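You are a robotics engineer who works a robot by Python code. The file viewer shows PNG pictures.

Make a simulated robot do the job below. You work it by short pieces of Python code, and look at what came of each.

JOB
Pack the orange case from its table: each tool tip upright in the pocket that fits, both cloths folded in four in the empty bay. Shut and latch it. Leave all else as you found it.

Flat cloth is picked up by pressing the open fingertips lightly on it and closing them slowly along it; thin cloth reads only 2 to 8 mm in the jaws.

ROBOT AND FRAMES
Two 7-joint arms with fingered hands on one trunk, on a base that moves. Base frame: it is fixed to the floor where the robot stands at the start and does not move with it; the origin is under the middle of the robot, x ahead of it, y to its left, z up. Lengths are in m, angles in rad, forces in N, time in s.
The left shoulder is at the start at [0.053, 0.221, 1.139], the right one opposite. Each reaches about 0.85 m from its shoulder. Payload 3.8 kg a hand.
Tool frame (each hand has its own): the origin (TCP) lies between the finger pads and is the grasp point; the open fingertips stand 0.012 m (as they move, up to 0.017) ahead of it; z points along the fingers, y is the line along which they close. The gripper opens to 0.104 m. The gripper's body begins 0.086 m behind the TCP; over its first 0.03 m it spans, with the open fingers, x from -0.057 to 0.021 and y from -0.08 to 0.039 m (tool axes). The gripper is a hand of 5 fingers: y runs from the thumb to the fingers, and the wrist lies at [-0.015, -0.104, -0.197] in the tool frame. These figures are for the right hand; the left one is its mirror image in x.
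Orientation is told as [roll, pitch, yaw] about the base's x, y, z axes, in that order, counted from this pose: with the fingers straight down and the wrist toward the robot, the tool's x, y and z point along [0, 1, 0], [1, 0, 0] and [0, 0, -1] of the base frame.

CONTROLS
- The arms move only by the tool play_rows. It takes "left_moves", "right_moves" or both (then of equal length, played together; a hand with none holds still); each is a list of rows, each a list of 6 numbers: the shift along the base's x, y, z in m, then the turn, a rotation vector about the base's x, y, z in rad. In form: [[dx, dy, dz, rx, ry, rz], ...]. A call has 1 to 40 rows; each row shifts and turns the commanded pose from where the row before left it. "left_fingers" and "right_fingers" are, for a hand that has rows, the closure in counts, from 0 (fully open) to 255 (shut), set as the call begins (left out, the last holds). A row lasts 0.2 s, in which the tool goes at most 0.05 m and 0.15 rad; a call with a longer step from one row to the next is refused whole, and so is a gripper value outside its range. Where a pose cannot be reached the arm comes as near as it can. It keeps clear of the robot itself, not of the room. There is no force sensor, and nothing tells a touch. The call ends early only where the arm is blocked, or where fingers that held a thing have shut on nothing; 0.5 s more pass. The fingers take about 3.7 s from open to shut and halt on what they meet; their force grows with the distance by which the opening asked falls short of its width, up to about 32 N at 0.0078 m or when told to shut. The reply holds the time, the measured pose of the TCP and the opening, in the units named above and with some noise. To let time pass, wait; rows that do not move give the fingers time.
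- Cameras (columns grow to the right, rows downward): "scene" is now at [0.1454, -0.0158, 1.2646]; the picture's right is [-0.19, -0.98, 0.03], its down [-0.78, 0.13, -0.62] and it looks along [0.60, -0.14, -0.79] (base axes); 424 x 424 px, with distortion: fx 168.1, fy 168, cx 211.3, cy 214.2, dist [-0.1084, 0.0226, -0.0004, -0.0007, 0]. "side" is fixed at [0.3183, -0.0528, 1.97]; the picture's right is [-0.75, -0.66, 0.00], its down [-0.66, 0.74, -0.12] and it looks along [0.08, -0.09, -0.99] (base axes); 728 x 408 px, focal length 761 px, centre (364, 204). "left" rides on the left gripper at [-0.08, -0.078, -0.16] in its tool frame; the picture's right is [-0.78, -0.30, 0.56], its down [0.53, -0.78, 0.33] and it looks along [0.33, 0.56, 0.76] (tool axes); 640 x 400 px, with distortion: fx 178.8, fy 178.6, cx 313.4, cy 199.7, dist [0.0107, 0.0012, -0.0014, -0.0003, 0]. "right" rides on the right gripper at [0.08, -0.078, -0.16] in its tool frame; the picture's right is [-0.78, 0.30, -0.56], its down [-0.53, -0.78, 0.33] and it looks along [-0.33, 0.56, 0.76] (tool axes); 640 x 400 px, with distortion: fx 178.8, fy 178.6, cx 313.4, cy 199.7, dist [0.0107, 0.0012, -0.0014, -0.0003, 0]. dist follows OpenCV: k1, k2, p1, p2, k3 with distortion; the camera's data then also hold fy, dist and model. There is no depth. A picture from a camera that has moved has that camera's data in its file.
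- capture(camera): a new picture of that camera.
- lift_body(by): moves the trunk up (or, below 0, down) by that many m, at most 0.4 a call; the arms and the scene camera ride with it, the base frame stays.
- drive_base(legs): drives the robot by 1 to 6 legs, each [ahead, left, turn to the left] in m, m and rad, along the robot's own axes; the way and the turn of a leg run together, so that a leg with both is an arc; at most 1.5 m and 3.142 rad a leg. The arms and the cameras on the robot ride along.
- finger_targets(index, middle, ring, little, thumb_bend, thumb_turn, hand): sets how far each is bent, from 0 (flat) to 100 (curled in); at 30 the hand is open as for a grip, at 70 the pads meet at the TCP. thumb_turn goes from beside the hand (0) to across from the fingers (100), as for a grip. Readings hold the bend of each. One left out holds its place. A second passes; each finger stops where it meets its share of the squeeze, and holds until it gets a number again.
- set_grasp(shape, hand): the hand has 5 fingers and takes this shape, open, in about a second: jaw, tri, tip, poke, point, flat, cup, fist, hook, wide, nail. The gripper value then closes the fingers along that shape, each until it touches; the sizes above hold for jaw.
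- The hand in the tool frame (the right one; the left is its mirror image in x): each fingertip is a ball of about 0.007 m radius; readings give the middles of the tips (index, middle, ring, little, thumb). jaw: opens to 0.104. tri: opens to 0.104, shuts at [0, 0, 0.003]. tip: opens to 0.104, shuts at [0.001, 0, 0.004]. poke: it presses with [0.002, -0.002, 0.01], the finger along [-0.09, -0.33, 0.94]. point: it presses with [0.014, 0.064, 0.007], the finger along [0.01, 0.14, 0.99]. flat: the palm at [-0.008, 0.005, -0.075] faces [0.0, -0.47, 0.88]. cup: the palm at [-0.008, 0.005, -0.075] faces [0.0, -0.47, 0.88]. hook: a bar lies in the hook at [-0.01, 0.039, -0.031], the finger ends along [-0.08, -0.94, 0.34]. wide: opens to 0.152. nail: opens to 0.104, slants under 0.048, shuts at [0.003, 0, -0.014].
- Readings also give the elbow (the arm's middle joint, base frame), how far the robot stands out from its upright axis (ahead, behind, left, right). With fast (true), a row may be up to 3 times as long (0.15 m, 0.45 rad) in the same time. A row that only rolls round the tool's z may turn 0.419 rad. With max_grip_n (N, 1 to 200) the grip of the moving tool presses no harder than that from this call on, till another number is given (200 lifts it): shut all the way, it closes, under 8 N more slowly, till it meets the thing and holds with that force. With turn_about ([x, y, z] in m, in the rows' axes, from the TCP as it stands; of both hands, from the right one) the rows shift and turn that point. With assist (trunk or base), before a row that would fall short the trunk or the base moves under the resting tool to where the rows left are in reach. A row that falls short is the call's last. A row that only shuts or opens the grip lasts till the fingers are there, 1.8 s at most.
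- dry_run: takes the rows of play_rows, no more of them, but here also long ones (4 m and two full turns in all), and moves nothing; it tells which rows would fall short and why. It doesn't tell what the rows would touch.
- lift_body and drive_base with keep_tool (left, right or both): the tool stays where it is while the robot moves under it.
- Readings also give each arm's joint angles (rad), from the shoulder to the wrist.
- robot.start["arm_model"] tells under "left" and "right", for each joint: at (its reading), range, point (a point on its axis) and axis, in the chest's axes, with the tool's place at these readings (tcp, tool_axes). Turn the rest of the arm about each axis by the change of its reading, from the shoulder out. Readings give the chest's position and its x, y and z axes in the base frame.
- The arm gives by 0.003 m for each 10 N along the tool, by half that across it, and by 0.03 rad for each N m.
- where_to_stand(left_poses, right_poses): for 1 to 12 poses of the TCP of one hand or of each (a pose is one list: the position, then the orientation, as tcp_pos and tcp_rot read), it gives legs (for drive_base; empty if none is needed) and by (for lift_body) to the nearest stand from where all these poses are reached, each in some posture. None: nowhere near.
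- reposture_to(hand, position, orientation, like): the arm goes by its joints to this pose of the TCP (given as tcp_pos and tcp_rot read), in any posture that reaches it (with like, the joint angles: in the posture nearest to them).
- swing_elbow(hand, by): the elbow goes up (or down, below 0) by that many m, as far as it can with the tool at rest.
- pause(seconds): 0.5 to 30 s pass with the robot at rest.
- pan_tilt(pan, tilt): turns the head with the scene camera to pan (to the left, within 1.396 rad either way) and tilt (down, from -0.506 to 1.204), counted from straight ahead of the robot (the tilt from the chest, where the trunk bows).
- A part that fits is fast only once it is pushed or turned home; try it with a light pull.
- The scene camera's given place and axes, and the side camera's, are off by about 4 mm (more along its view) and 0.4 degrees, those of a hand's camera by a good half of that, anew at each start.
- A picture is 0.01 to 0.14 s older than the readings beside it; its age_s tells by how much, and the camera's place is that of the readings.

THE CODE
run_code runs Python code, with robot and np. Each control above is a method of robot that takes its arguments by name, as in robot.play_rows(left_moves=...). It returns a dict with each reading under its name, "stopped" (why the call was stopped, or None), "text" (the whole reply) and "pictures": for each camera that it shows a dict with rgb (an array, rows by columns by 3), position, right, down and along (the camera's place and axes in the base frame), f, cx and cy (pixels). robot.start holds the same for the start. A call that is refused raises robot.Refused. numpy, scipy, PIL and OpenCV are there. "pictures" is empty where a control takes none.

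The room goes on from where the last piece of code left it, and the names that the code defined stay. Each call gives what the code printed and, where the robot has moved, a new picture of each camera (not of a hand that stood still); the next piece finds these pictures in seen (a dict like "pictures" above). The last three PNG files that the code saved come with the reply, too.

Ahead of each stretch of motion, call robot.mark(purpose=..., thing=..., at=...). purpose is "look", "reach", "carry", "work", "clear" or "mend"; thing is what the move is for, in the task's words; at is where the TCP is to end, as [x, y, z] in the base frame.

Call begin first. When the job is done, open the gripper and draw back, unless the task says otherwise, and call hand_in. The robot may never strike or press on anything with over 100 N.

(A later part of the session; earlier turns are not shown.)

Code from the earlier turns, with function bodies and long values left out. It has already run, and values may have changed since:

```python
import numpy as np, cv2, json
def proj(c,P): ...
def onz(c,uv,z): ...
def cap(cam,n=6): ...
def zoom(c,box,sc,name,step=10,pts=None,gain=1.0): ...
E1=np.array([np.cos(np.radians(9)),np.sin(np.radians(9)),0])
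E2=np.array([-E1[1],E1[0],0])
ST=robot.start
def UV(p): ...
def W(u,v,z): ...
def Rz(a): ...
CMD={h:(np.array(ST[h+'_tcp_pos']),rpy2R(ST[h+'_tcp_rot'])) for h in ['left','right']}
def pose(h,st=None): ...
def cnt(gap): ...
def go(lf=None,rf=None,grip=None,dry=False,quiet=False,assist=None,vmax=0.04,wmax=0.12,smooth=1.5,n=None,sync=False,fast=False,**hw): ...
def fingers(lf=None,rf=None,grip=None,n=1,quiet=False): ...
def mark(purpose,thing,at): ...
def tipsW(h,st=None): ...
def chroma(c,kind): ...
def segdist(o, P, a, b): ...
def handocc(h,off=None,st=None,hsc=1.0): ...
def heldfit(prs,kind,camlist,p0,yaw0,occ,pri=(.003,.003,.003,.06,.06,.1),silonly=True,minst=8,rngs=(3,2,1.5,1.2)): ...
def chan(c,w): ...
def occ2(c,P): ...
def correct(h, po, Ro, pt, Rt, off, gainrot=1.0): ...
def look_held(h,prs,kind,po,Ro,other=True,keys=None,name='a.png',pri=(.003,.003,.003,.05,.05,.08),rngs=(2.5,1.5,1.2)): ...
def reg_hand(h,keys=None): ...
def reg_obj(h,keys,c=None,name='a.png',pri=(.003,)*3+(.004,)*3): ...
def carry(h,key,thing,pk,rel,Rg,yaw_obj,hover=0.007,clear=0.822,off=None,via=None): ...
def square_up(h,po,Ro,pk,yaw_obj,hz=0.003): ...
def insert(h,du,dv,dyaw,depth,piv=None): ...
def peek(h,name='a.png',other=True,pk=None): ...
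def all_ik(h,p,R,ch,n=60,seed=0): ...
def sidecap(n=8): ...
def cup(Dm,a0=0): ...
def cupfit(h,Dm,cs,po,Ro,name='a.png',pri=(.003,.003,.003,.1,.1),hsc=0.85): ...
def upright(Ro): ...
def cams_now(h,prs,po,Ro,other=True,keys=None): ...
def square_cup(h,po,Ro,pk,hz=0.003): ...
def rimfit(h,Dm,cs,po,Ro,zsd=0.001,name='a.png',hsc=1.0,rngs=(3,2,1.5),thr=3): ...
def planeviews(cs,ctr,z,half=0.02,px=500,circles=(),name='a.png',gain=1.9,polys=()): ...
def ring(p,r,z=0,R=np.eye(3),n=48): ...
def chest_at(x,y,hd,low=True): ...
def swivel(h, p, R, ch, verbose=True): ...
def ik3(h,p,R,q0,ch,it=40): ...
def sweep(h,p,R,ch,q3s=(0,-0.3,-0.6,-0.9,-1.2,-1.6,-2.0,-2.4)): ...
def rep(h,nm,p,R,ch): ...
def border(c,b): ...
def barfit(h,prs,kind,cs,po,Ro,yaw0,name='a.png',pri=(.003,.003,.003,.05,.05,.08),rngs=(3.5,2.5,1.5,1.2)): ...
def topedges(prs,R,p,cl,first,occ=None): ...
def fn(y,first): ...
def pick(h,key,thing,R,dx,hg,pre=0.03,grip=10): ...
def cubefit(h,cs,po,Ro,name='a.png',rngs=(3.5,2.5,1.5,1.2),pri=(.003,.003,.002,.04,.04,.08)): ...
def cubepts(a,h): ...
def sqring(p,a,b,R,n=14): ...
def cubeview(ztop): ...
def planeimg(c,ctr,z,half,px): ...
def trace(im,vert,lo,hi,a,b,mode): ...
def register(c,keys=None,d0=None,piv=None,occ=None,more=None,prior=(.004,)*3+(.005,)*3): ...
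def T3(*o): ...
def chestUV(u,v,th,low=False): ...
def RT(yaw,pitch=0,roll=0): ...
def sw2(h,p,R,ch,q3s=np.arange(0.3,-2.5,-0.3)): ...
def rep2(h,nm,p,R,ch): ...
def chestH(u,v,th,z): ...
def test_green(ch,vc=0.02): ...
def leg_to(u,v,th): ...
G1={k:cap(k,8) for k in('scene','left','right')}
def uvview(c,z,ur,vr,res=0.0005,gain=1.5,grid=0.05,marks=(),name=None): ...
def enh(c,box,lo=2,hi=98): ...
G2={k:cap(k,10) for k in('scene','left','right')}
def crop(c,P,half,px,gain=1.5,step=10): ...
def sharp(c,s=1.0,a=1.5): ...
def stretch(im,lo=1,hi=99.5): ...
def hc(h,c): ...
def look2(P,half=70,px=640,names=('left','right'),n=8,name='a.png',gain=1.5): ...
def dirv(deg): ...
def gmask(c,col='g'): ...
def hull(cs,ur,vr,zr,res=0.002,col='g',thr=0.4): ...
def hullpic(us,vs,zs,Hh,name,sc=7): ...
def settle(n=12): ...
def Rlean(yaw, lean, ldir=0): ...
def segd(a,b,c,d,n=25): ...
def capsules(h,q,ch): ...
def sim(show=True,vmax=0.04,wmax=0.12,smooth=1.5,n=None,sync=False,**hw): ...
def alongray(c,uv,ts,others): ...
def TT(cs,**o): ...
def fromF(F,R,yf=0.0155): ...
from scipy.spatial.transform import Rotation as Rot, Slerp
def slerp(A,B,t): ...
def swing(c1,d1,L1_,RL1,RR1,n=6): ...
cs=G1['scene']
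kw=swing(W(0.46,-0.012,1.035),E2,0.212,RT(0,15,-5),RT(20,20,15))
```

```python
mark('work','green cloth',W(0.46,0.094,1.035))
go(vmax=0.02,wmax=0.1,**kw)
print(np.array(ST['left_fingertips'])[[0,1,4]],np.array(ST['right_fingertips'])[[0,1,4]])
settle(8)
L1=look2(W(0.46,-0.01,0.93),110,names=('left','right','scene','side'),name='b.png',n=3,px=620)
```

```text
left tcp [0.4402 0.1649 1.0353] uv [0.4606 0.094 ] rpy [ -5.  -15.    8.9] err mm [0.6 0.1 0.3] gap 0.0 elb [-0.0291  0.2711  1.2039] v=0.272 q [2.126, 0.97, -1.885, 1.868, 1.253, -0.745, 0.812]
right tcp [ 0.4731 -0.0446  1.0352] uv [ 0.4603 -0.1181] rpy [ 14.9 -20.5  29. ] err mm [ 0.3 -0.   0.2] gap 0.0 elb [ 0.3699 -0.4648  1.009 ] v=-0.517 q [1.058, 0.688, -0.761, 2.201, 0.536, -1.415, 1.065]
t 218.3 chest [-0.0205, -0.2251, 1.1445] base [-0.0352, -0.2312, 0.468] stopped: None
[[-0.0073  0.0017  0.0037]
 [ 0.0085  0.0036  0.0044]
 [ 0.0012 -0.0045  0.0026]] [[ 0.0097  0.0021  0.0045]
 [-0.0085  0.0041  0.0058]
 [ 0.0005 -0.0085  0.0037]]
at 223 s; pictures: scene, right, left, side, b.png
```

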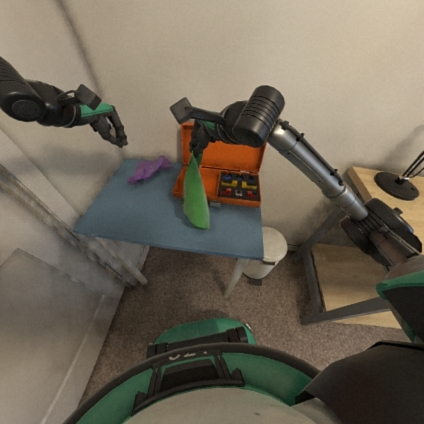

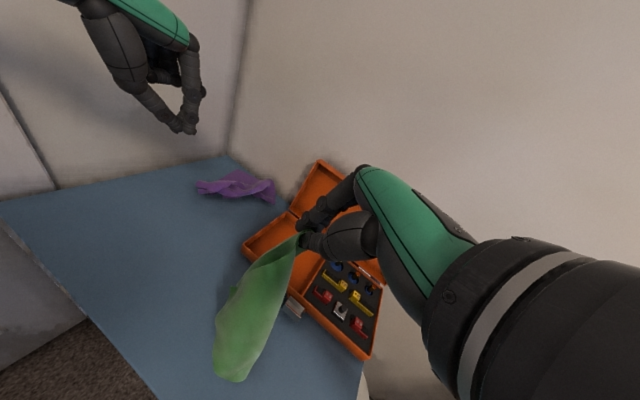

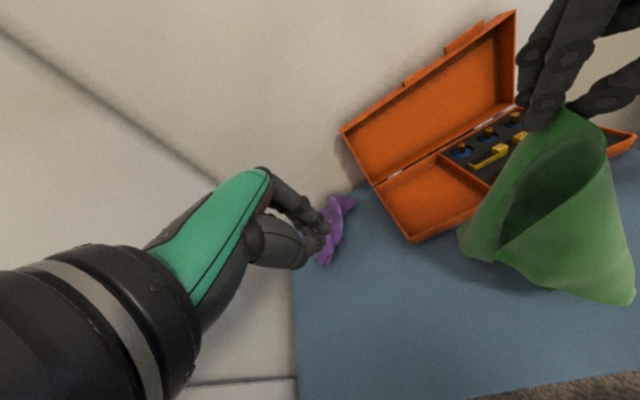

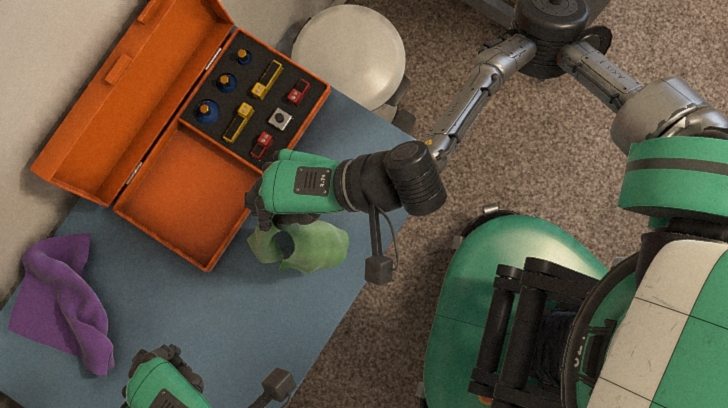

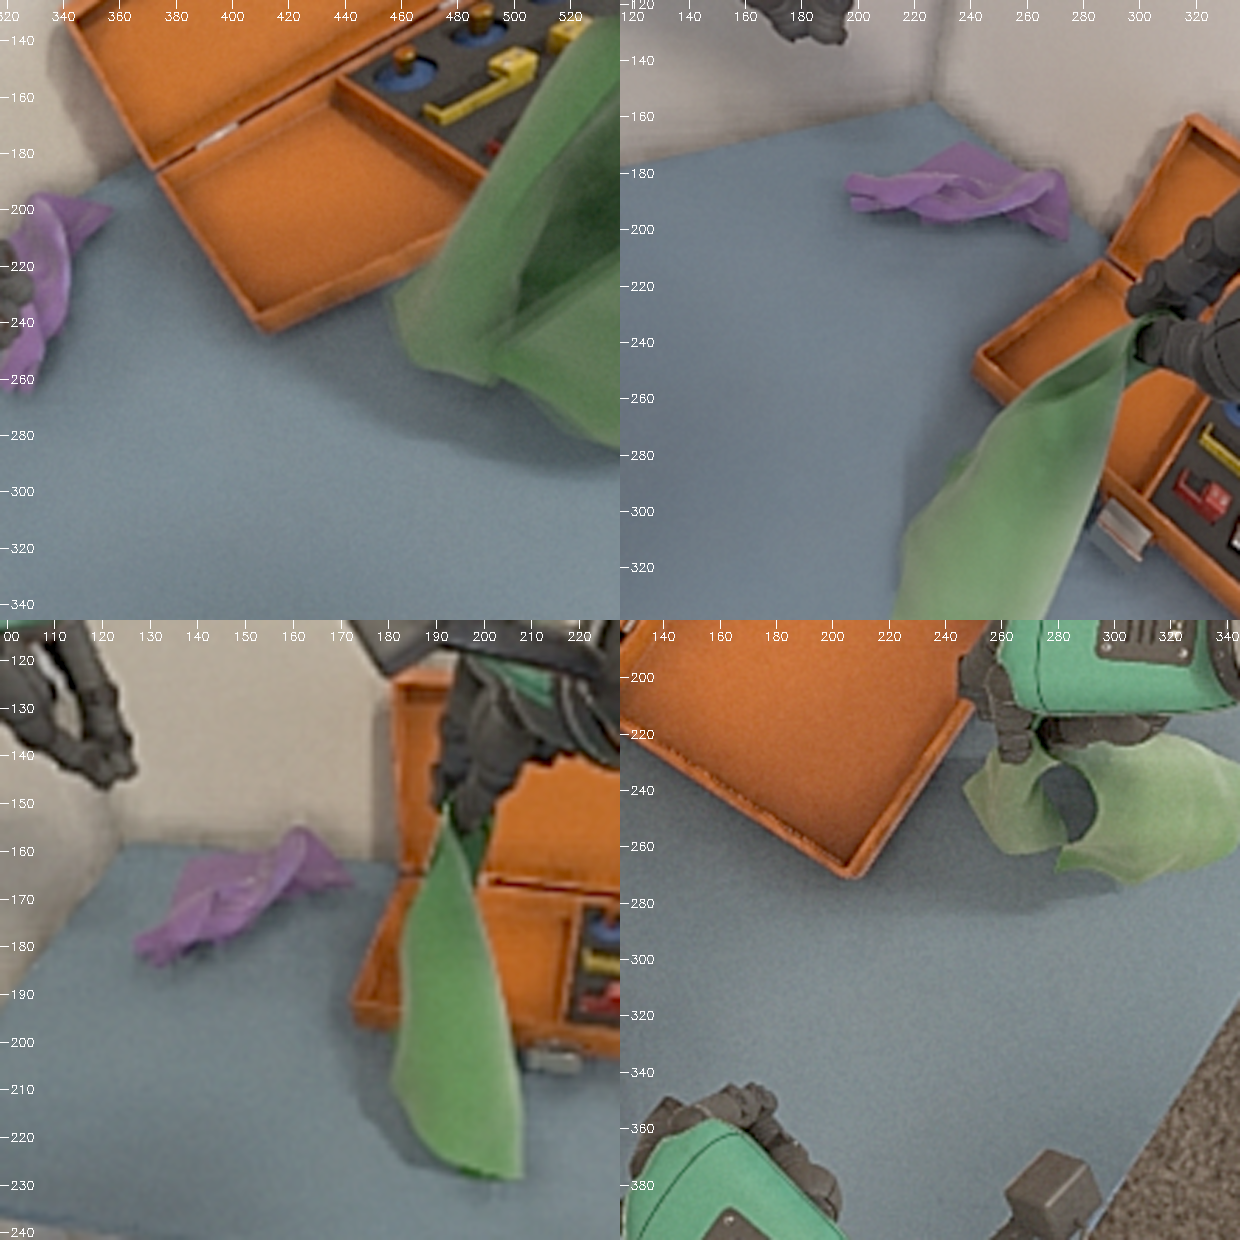

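```python
RAW={k:cap(k,8) for k in('left','right','scene')}; RAW['side']=sidecap(8)
a=zoom(sharp(RAW['left']),(445,95,640,315),5,'a.png',gain=1.6)
b=zoom(sharp(RAW['side']),(235,205,360,290),9,'b.png',gain=1.5)
c=zoom(sharp(RAW['right']),(200,215,330,390),6,'c.png',gain=1.5)
tipR=tipsW('right')[[0,1,4]].mean(0); print(UV(tipR),tipR[2],proj(RAW['left'],tipsW('right')[[0,1,4]]).round(1))
```

```text
[ 0.4605 -0.1161] 1.0308430975023257 [[539.2 113. ]
 [547.1 102.4]
 [566.1 110.7]]
at 223 s; pictures: a.png, b.png, c.png
```

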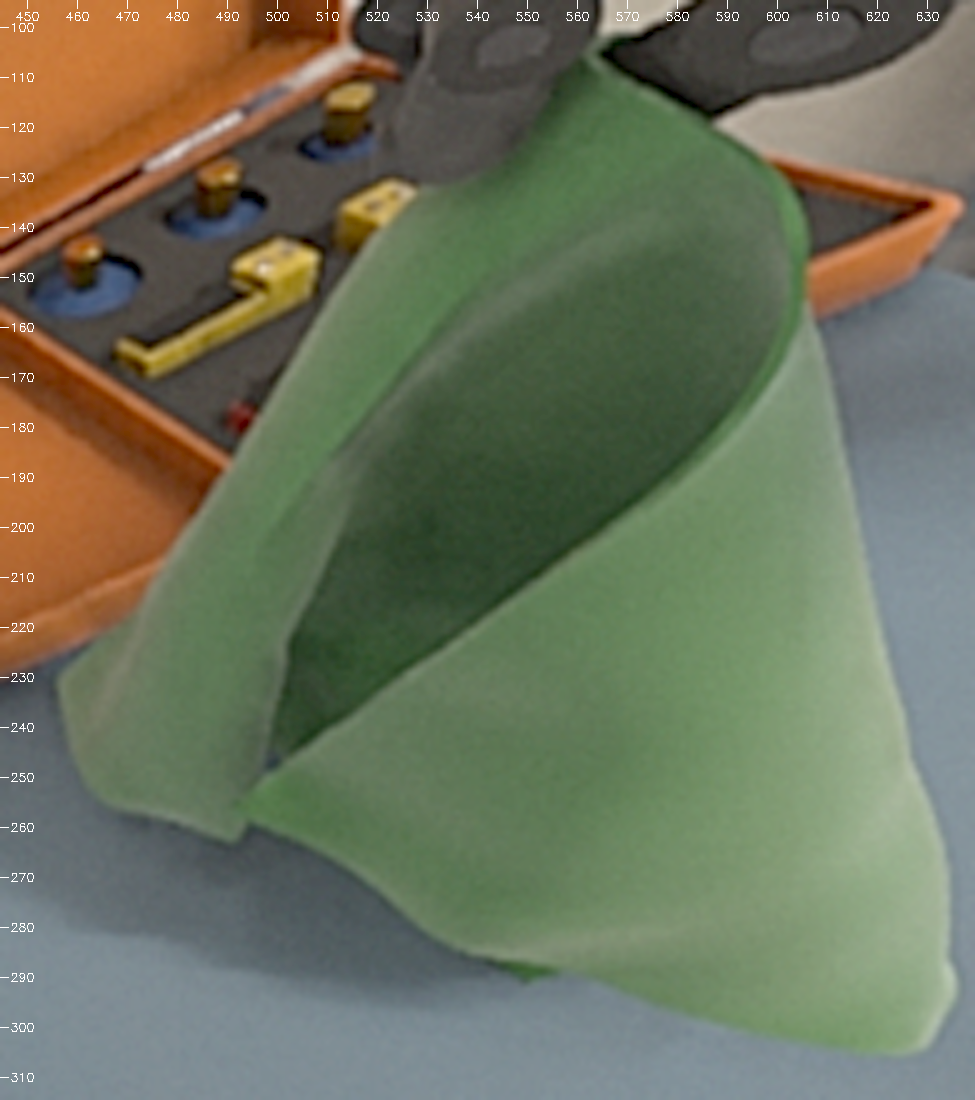

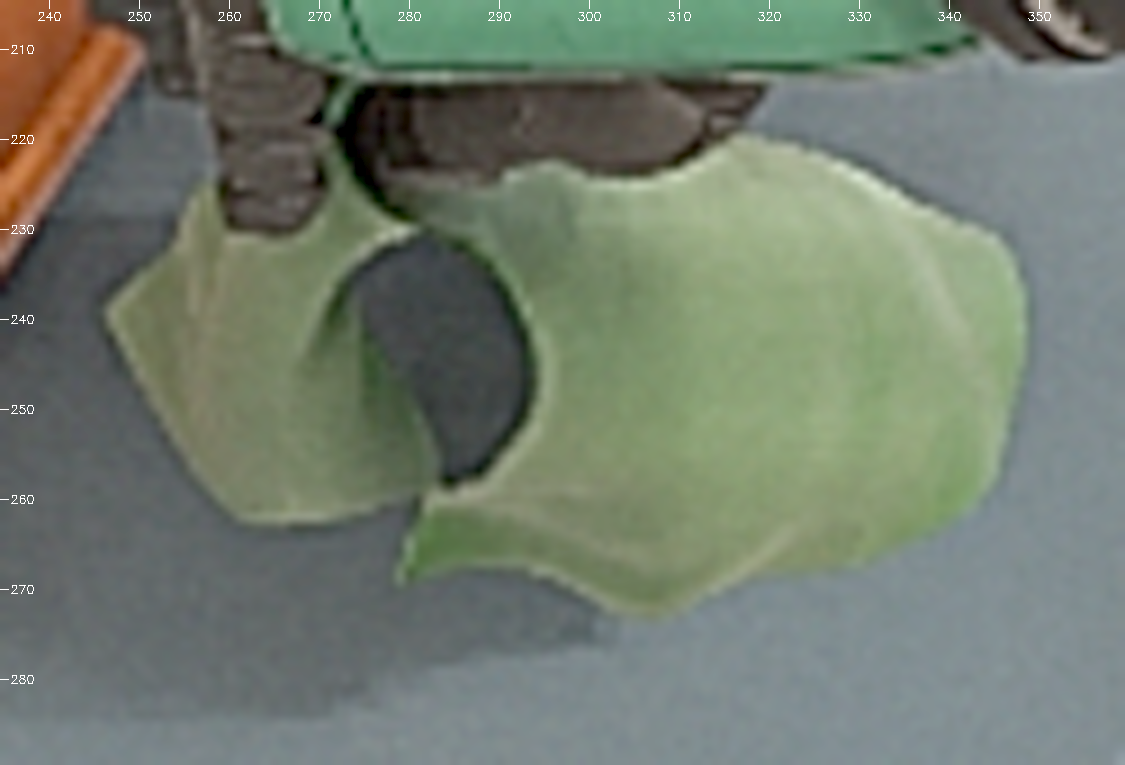

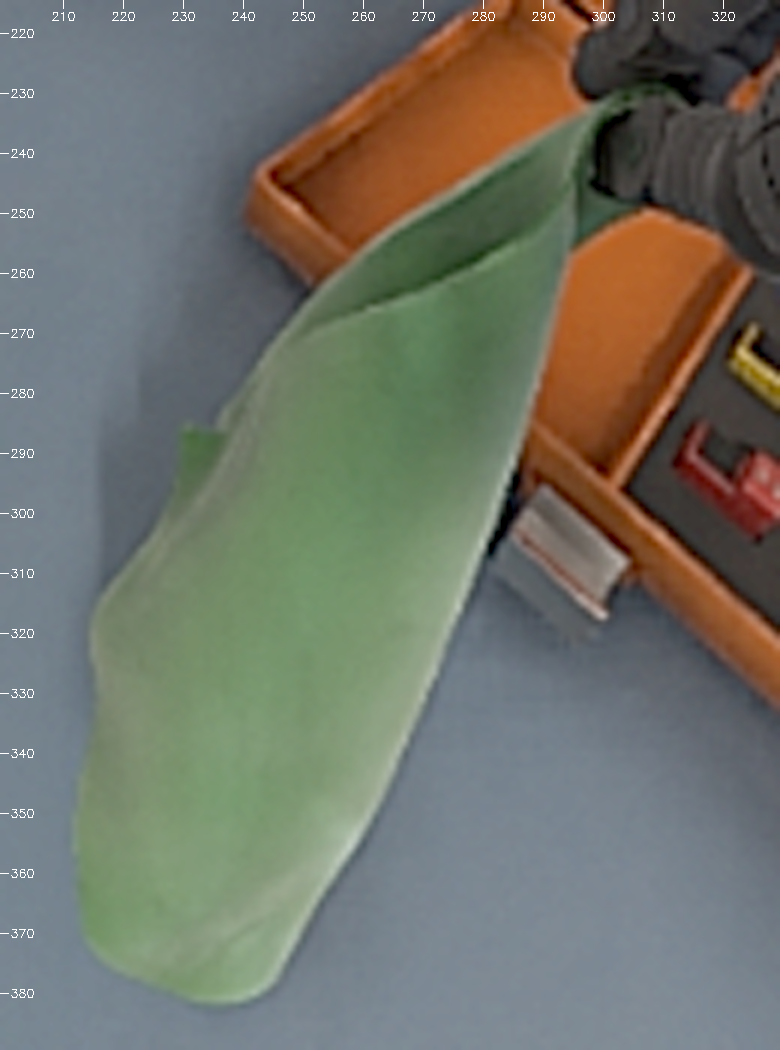

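```python
PO={'right':np.array([1.5,1.2]),'left':np.array([-1.5,1.2]),'scene':np.array([2.3,0])}
pc=TT(RAW,left=(493.5,254),side=(279,269.5),right=(230,286)); print(np.linalg.norm(pc-tipR))
ph=TT(RAW,left=(535,283),side=(304,272.5),right=(215,318)); print(np.linalg.norm(ph-tipR))
pf=TT(RAW,left=(492,263),side=(283,259)); print(np.linalg.norm(pf-tipR))
pe=TT(RAW,left=(512,241),side=(285,259)); print(np.linalg.norm(pe-tipR))
pe=TT(RAW,left=(535,223),side=(290,256)); print(np.linalg.norm(pe-tipR))
pl_=TT(RAW,left=(463,252),side=(261,262.5)); print(np.linalg.norm(pl_-tipR))
pk=TT(RAW,left=(630,303),side=(346,256),right=(217,373)); print(np.linalg.norm(pk-tipR))
```

```text
[ 0.4339 -0.0645] 0.859 [0.7, 1.0, 1.3]
0.1817591918210692
[ 0.3997 -0.0799] 0.835 [3.8, 2.0, 0.8]
0.20859380642007483
[ 0.4464 -0.0776] 0.774 [0.5, 0.4]
0.25997582128637176
[ 0.4313 -0.0812] 0.885 [0.3, 0.2]
0.15236860898412485
[ 0.4229 -0.0888] 0.935 [0.9, 0.4]
0.10678801292850297
[ 0.4719 -0.0539] 0.787 [0.6, 0.6]
0.2522889861256051
[ 0.364  -0.1321] 0.82 [2.7, 0.8, 2.6]
0.23231225650185913
at 223 s; pictures: none, as the robot has not moved
```

```python
def uvz(a): return E1*a[0]+E2*a[1]+np.array([0,0,a[2]])
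diag=uvz([-0.67,-0.70,0.24])
RLg=RT(-36,-12,-57); Pp=pc+0.024*diag-0.004*RLg[:,2]
Ppre=Pp-0.05*RLg[:,2]
kw=dict(left=[(Ppre-0.04*RLg[:,2],slerp(CMD['left'][1],RLg,0.85)),(Ppre,RLg,0.02)])
o=sim(left=kw['left']+[(Pp,None)]); go(dry=True,**kw); print(UV(Pp),Pp[2],UV(Ppre),Ppre[2])
```

```text
left N 14 err 0.0000 q [ 1.46  0.41 -1.6   0.99  2.47 -1.19 -0.24] elbow [0.14 0.17] 1.06 wrist [0.46 0.11] 0.98
arm-arm (0.099, 13, 'cam', 'fing') left max v 0.349 lowest over table (0.854, 13, 'left', 'palm')
left rows 12 model err 0.0000 q [ 1.5   0.31 -1.58  0.72  2.5  -1.36 -0.29] elbow [0.1377 0.1704 1.0765] max elbow v 0.271
['every row is in reach']
[ 0.4202 -0.0788] 0.866509501382937 [ 0.4494 -0.0482] 0.8931463696512332
at 223 s; pictures: scene, side
```

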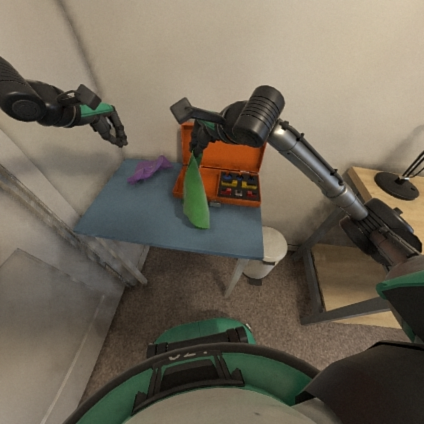

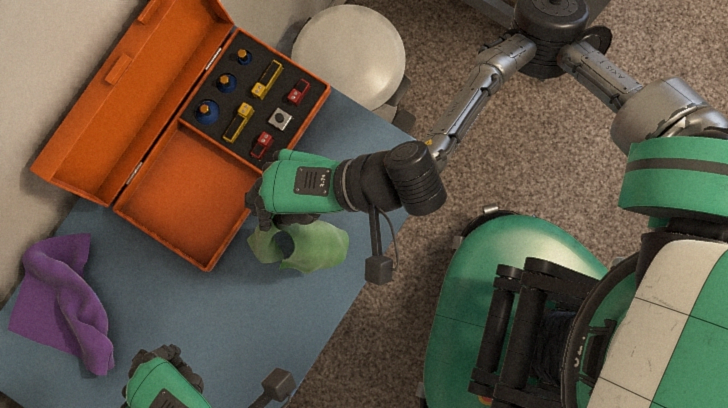

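```python
mark('mend','green cloth',Pp)
go(lf=cnt(0.02),**kw)
RAW={k:cap(k,5) for k in('left','right')}; RAW['side']=sidecap(5)
tw=tipsW('left')[[0,1,4]]
a=zoom(sharp(RAW['left']),(280,175,385,285),9,'a.png',gain=1.6,pts=np.r_[proj(RAW['left'],tw),proj(RAW['left'],pc)])
b=zoom(sharp(RAW['side']),(235,225,335,310),9,'b.png',gain=1.5,pts=proj(RAW['side'],tw))
c=zoom(sharp(RAW['right']),(185,245,275,335),9,'c.png',gain=1.5,pts=proj(RAW['right'],tw))
```

```text
left tcp [0.4515 0.0224 0.8943] uv [ 0.4494 -0.0485] rpy [-57.2  12.2 -27. ] err mm [ 0.1 -0.3  1.2] gap 0.0202 elb [0.1371 0.1708 1.073 ] v=0.147 q [1.489, 0.311, -1.532, 0.726, 2.456, -1.368, -0.272]
t 226.1 chest [-0.0204, -0.225, 1.1443] base [-0.0352, -0.2312, 0.468] stopped: None
at 227 s; pictures: scene, left, side, a.png, b.png, c.png
```

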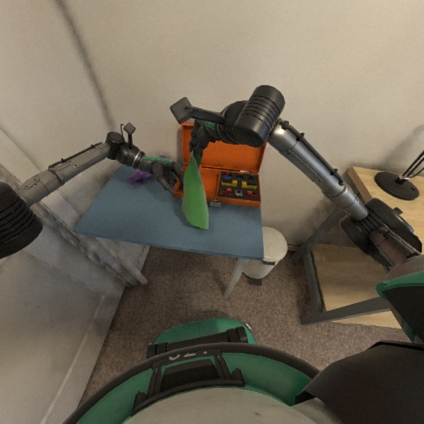

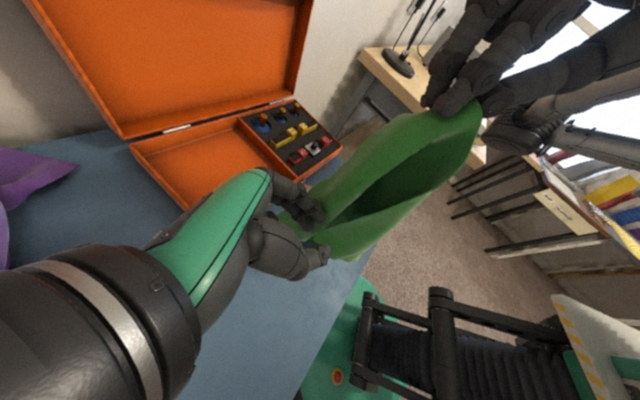

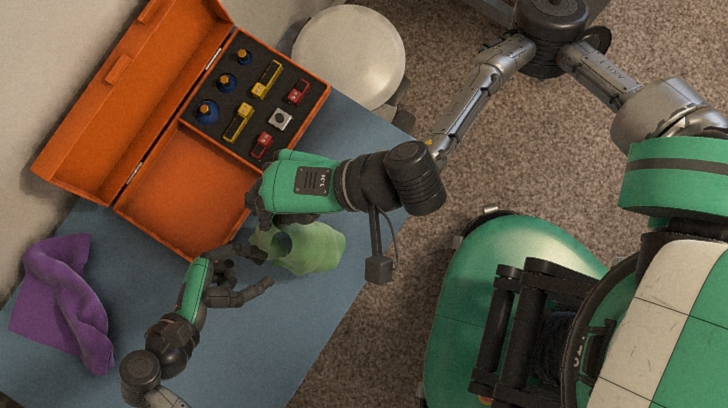

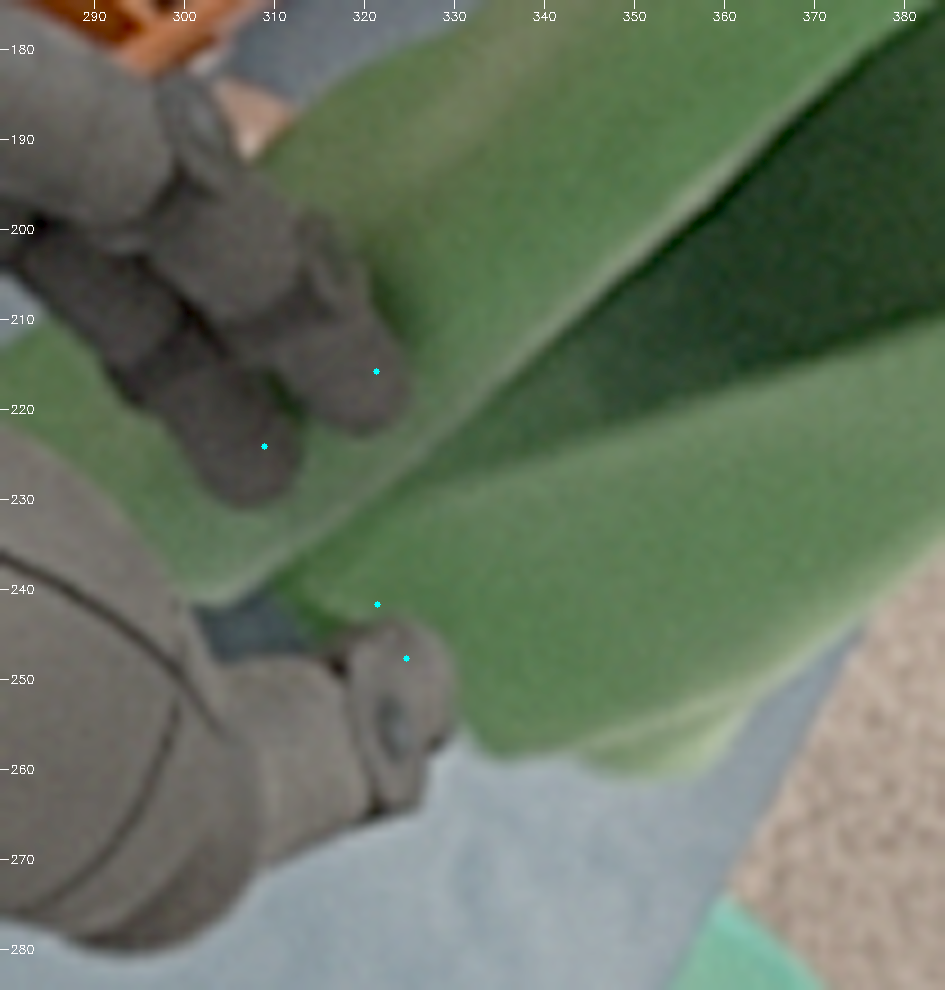

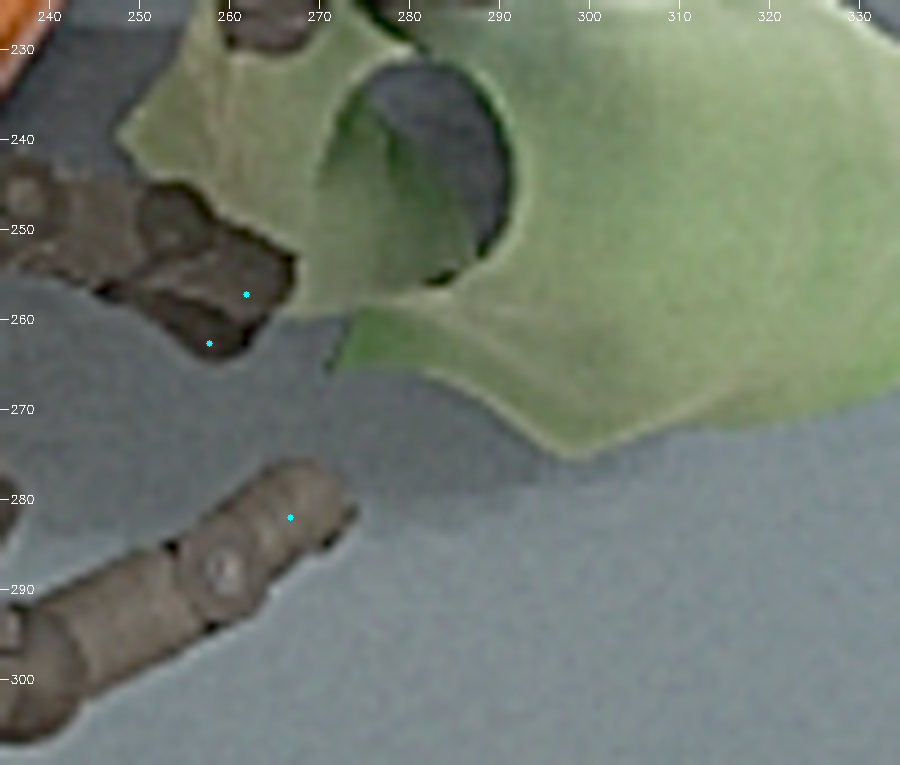

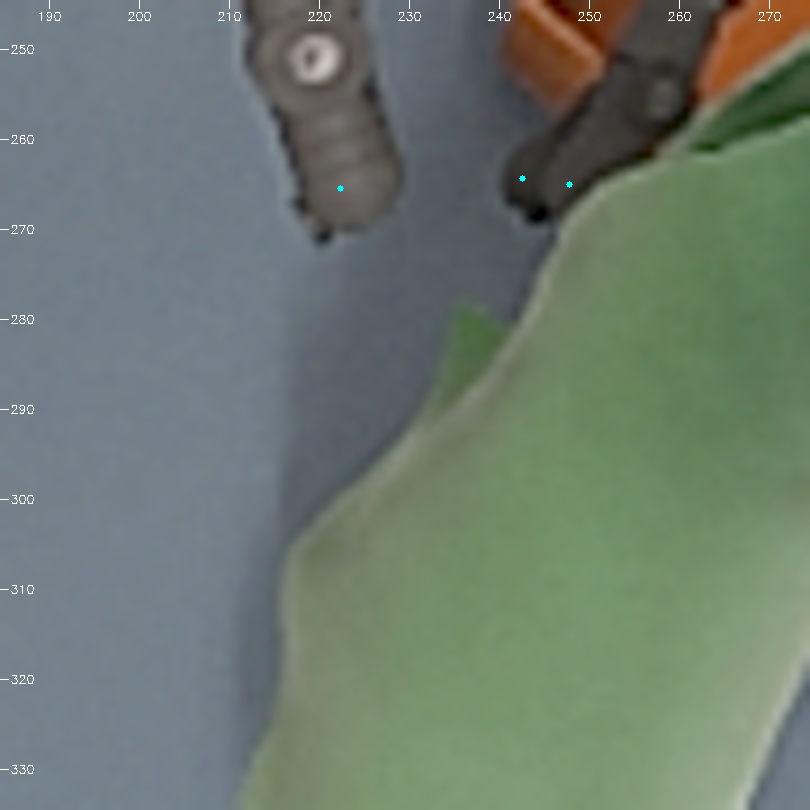

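```python
PO={'right':np.array([-1.,1.]),'left':np.array([1.5,-1.2]),'side':np.array([-0.7,0.7])}
pc=TT(RAW,left=(309,239),side=(271,266),right=(235,278))
ph=TT(RAW,left=(334,258),side=(297,275),right=(216.5,307))
pe=TT(RAW,left=(324,228.5),side=(275,259))
pe2=TT(RAW,left=(345,222),side=(284,256))
for q_ in (pc,ph,pe,pe2): print(((q_-pose('left')[0])@pose('left')[1]*1000).round(1))
print('far edge'); 
for uv in[(330,221),(350,204)]:
    alongray(RAW['left'],np.array(uv)+PO['left'],np.arange(0.18,0.27,0.015),[RAW['side']])
```

```text
[ 0.4471 -0.0587] 0.856 [0.2, 0.5, 0.4]
[ 0.4063 -0.0694] 0.849 [0.7, 1.2, 0.9]
[ 0.4446 -0.0717] 0.877 [0.1, 0.1]
[ 0.4339 -0.0829] 0.901 [0.4, 0.3]
[25.5 12.1 27.9]
[ 18.  -12.6  61.9]
[ 0.4 13.1 26. ]
[-26.8   6.1  26.7]
far edge
0.18 [ 0.45   -0.0566] 0.917 0.219 [[261.6, 265.6]]
0.195 [ 0.4485 -0.0655] 0.905 0.233 [[267.2, 261.1]]
0.21 [ 0.447  -0.0745] 0.893 0.246 [[272.7, 256.7]]
0.225 [ 0.4456 -0.0834] 0.881 0.26 [[278.0, 252.4]]
0.24 [ 0.4441 -0.0924] 0.869 0.275 [[283.3, 248.2]]
0.255 [ 0.4426 -0.1013] 0.857 0.289 [[288.4, 244.1]]
0.27 [ 0.4411 -0.1103] 0.845 0.303 [[293.4, 240.1]]
0.18 [ 0.4485 -0.076 ] 0.934 0.208 [[268.8, 253.7]]
0.195 [ 0.4469 -0.0866] 0.924 0.221 [[275.0, 248.2]]
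0.21 [ 0.4453 -0.0971] 0.913 0.235 [[281.0, 243.0]]
0.225 [ 0.4437 -0.1077] 0.903 0.249 [[287.0, 237.8]]
0.24 [ 0.4421 -0.1183] 0.892 0.263 [[292.8, 232.7]]
0.255 [ 0.4405 -0.1288] 0.881 0.277 [[298.5, 227.7]]
0.27 [ 0.4389 -0.1394] 0.871 0.291 [[304.0, 222.9]]
at 227 s; pictures: none, as the robot has not moved
```

```python
p0,R0_=CMD['left']
go(left=[(p0+R0_@[0.0055,0.006,0.020],None,0.008),(p0+R0_@[0.0055,0.003,0.040],None,0.008)])
RAW={k:cap(k,3) for k in('left','right')}; RAW['side']=sidecap(3)
tw=tipsW('left')[[0,1,4]]
a=zoom(sharp(RAW['left']),(280,190,365,275),9,'a.png',gain=1.6)
b=zoom(sharp(RAW['side']),(245,230,325,300),9,'b.png',gain=1.5,pts=proj(RAW['side'],tw))
c=zoom(sharp(RAW['right']),(195,260,265,330),9,'c.png',gain=1.5,pts=proj(RAW['right'],tw))
```

```text
left tcp [ 0.4356 -0.0035  0.8677] uv [ 0.4297 -0.0716] rpy [-57.1  12.2 -27. ] err mm [ 0.3 -0.1  1. ] gap 0.0202 elb [0.1208 0.1831 1.0589] v=0.162 q [1.433, 0.375, -1.532, 0.906, 2.423, -1.25, -0.237]
t 228.8 chest [-0.0204, -0.2249, 1.1442] base [-0.0352, -0.2312, 0.468] stopped: None
at 230 s; pictures: scene, left, side, a.png, b.png, c.png
```

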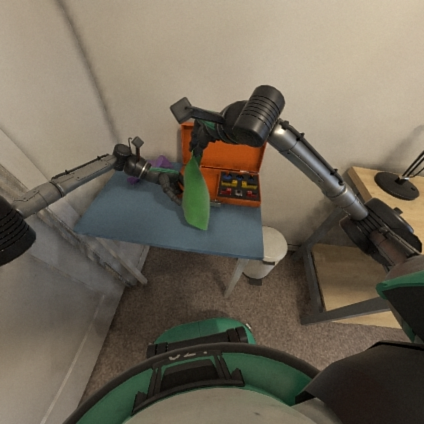

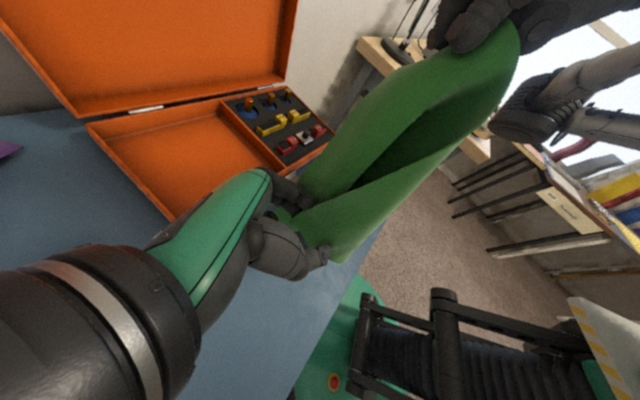

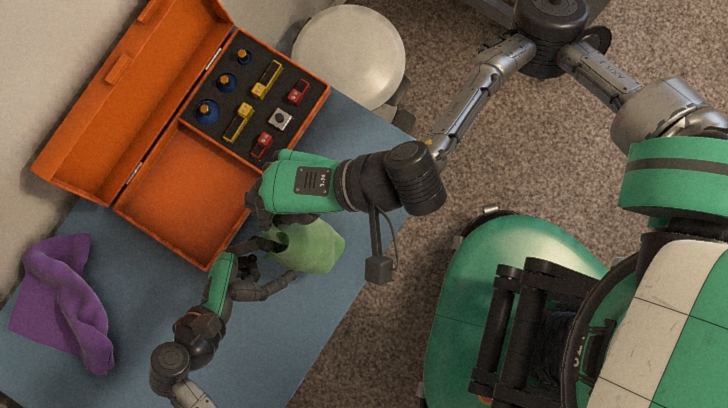

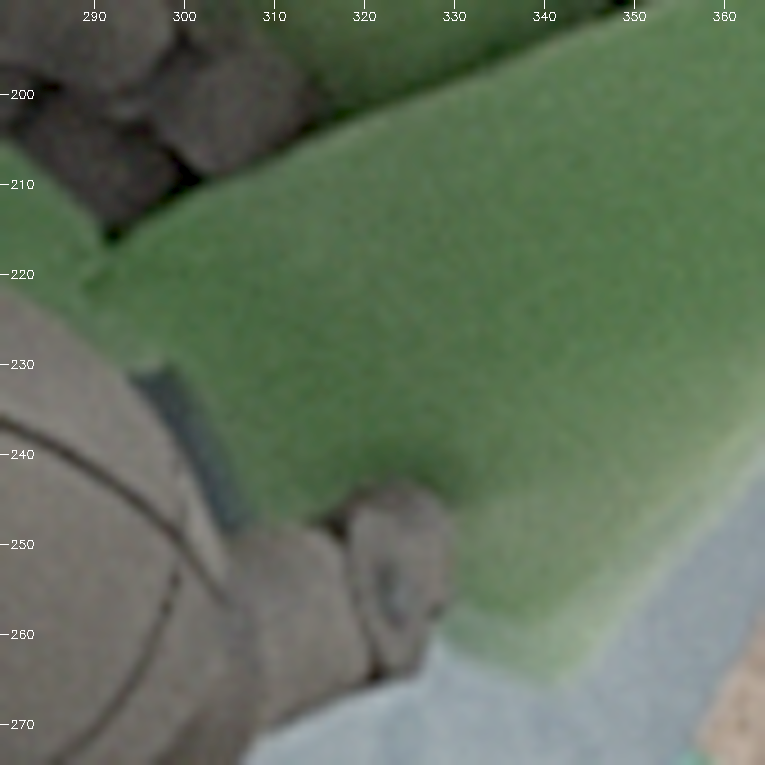

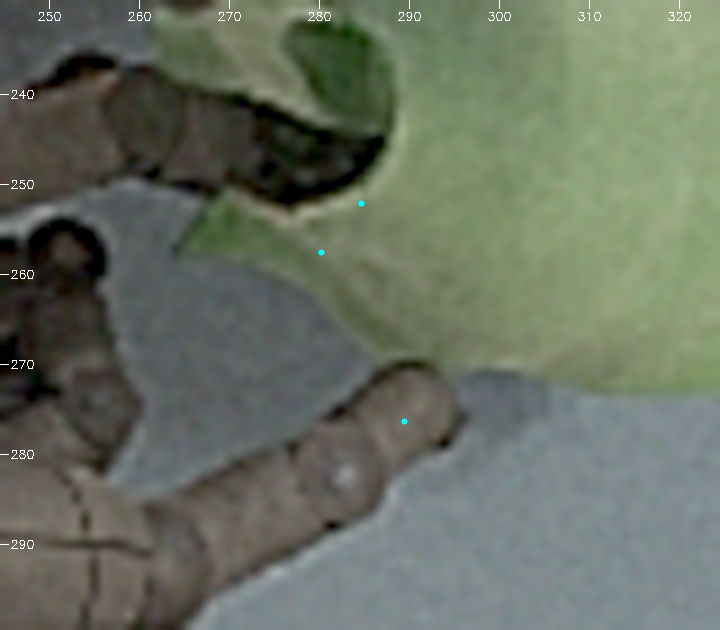

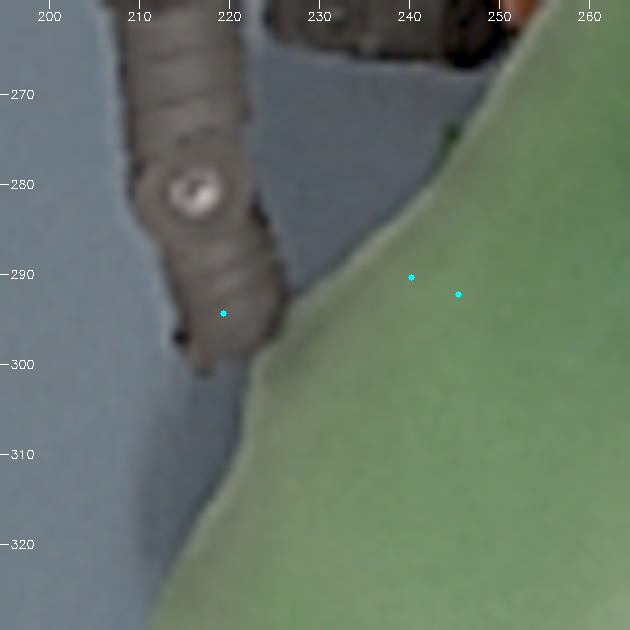

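```python
p0,R0_=CMD['left']
pg=p0+R0_@[0.004,0.003,-0.006]
mark('work','green cloth',pg)
go(left=[(pg,None,0.005)],lf=255,grip=7,n=8)
fingers(lf=255,grip=7)
RAW={k:cap(k,2) for k in('left','right')}; RAW['side']=sidecap(2)
a=zoom(sharp(RAW['left']),(280,190,365,275),9,'a.png',gain=1.6)
b=zoom(sharp(RAW['side']),(245,230,325,300),9,'b.png',gain=1.5)
print(np.array(ST['right_fingertips'])[[0,1,4]])
```

```text
left tcp [0.441  0.0019 0.8669] uv [ 0.4359 -0.0671] rpy [-57.1  12.2 -27. ] err mm [-0.1  0.2  0.9] gap 0.0 elb [0.1269 0.1772 1.058 ] v=0.155 q [1.433, 0.346, -1.525, 0.84, 2.423, -1.281, -0.258]
t 232.9 chest [-0.0203, -0.225, 1.1442] base [-0.0352, -0.2312, 0.468] stopped: None
left gap 0.0 bend [70.0, 70.0, 100.0, 100.0, 70.0, 100.0] tips [[-0.0102, 0.0023, 0.0036], [0.0089, 0.0049, 0.005], [0.025, -0.0039, -0.0648], [0.0372, -0.0061, -0.0698], [0.0001, -0.0101, 0.0035]] err [-0.1  0.3  1.1] t 233.2 None
[[ 0.0097  0.0021  0.0045]
 [-0.0085  0.0041  0.0058]
 [ 0.0005 -0.0085  0.0037]]
at 233 s; pictures: scene, left, side, a.png, b.png
```

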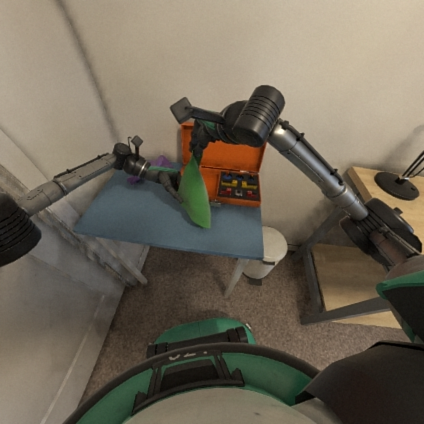

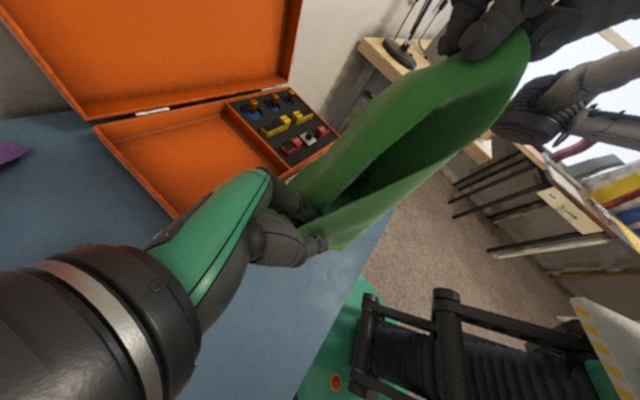

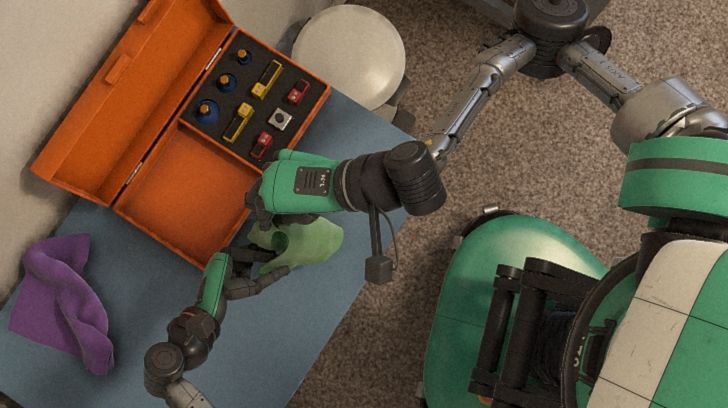

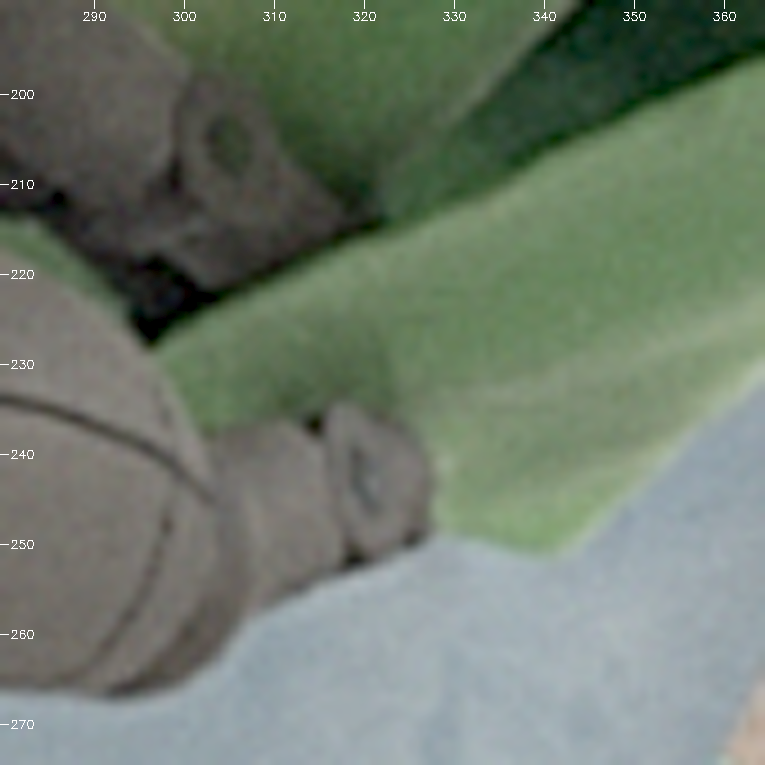

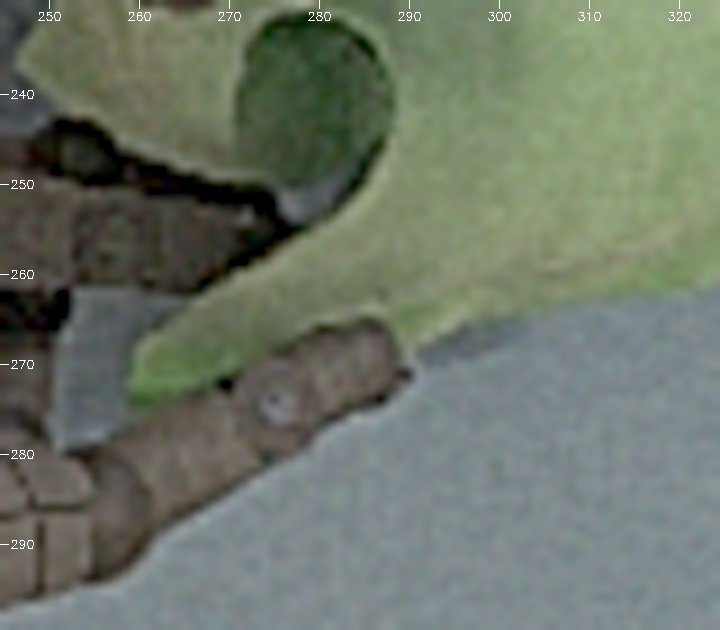

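```python
pr1=W(0.455,-0.115,1.035)
wl=[];wr=[]
RL1,RR1=RT(-22,12,-18),RT(0,15,20)
d0=CMD['left'][0]-CMD['right'][0]; L0_=np.linalg.norm(d0); d0/=L0_; print(L0_)
for t in np.linspace(0,1,7)[1:]:
    d=d0*(1-t)+E2*t; d/=np.linalg.norm(d); pr=CMD['right'][0]*(1-t)+pr1*t
    wl.append((pr+d*(L0_+(0.19-L0_)*t),slerp(CMD['left'][1],RL1,t))); wr.append((pr,slerp(CMD['right'][1],RR1,t)))
kw=dict(left=wl,right=wr,sync=True,vmax=0.02,wmax=0.08)
o=sim(**kw); go(dry=True,**kw)
```

```text
0.1780714868825671
left N 14 err 0.0000 q [ 1.79  0.94 -1.51  1.56  2.01 -0.86 -0.12] elbow [0.03 0.27] 1.15 wrist [0.35 0.2 ] 1.19
right N 14 err 0.0000 q [ 1.1   0.54 -0.82  2.17  0.37 -1.73  1.36] elbow [ 0.3  -0.47] 1.0 wrist [ 0.31 -0.2 ] 1.18
arm-arm (0.113, 0, 'cam', 'fing') left max v 0.349 lowest over table (0.858, 0, 'left', 'palm')
left rows 14 model err 0.0000 q [ 1.79  0.94 -1.51  1.56  2.01 -0.86 -0.12] elbow [-0.0083  0.273   1.1538] max elbow v 0.271
right rows 14 model err 0.0000 q [ 1.1   0.54 -0.82  2.17  0.37 -1.73  1.36] elbow [ 0.3745 -0.4197  1.0032] max elbow v -0.473
['every row is in reach']
at 233 s; pictures: scene, side
```

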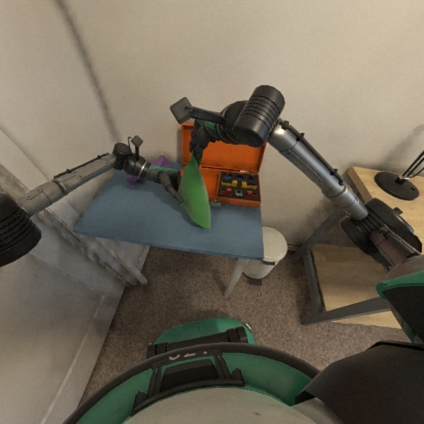

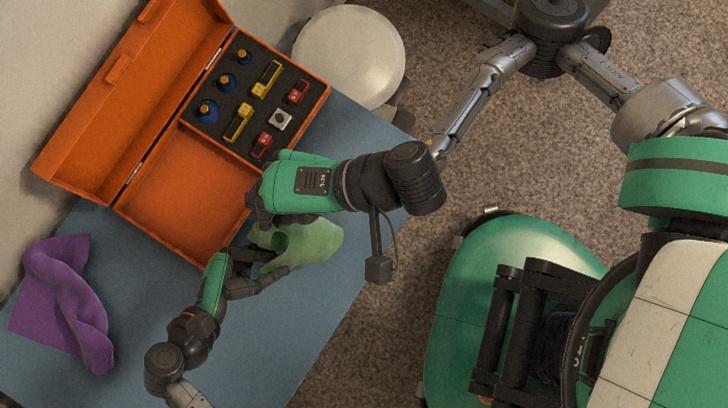

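```python
wl=[];wr=[]
for t in np.linspace(0,1,7)[1:]:
    d=d0*(1-t)+E2*t; d/=np.linalg.norm(d); pr=CMD['right'][0]*(1-t)+pr1*t
    wl.append((pr+d*(L0_+(0.18-L0_)*t-0.006*np.sin(np.pi*t)),slerp(CMD['left'][1],RL1,t))); wr.append((pr,slerp(CMD['right'][1],RR1,t)))
kw=dict(left=wl,right=wr,sync=True,vmax=0.018,wmax=0.07)
mark('work','green cloth',wl[-1][0])
go(**kw)
print(np.array(ST['left_fingertips'])[[0,1,4]],np.array(ST['right_fingertips'])[[0,1,4]])
settle(6)
L1=look2(W(0.455,-0.025,0.94),110,names=('left','right','scene','side'),name='b.png',n=3,px=620)
```

```text
left tcp [0.4399 0.1361 1.0359] uv [0.4558 0.0656] rpy [-18.1 -12.  -13. ] err mm [0.7 0.7 0.9] gap 0.0 elb [-0.0059  0.272   1.1539] v=0.270 q [1.784, 0.927, -1.503, 1.578, 1.988, -0.852, -0.089]
right tcp [ 0.4675 -0.0415  1.0348] uv [ 0.4553 -0.1141] rpy [ 20.1 -15.4   8.9] err mm [ 0.1  0.9 -0.2] gap 0.0 elb [ 0.374  -0.4199  1.004 ] v=-0.473 q [1.103, 0.539, -0.824, 2.176, 0.36, -1.721, 1.363]
t 236.7 chest [-0.0206, -0.2249, 1.1451] base [-0.0352, -0.2312, 0.468] stopped: None
[[-0.0102  0.0023  0.0036]
 [ 0.0089  0.0049  0.005 ]
 [ 0.0001 -0.0101  0.0035]] [[ 0.0097  0.0021  0.0045]
 [-0.0085  0.0041  0.0058]
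 [-0.0013 -0.0093  0.0037]]
at 238 s; pictures: scene, right, left, side, b.png
```

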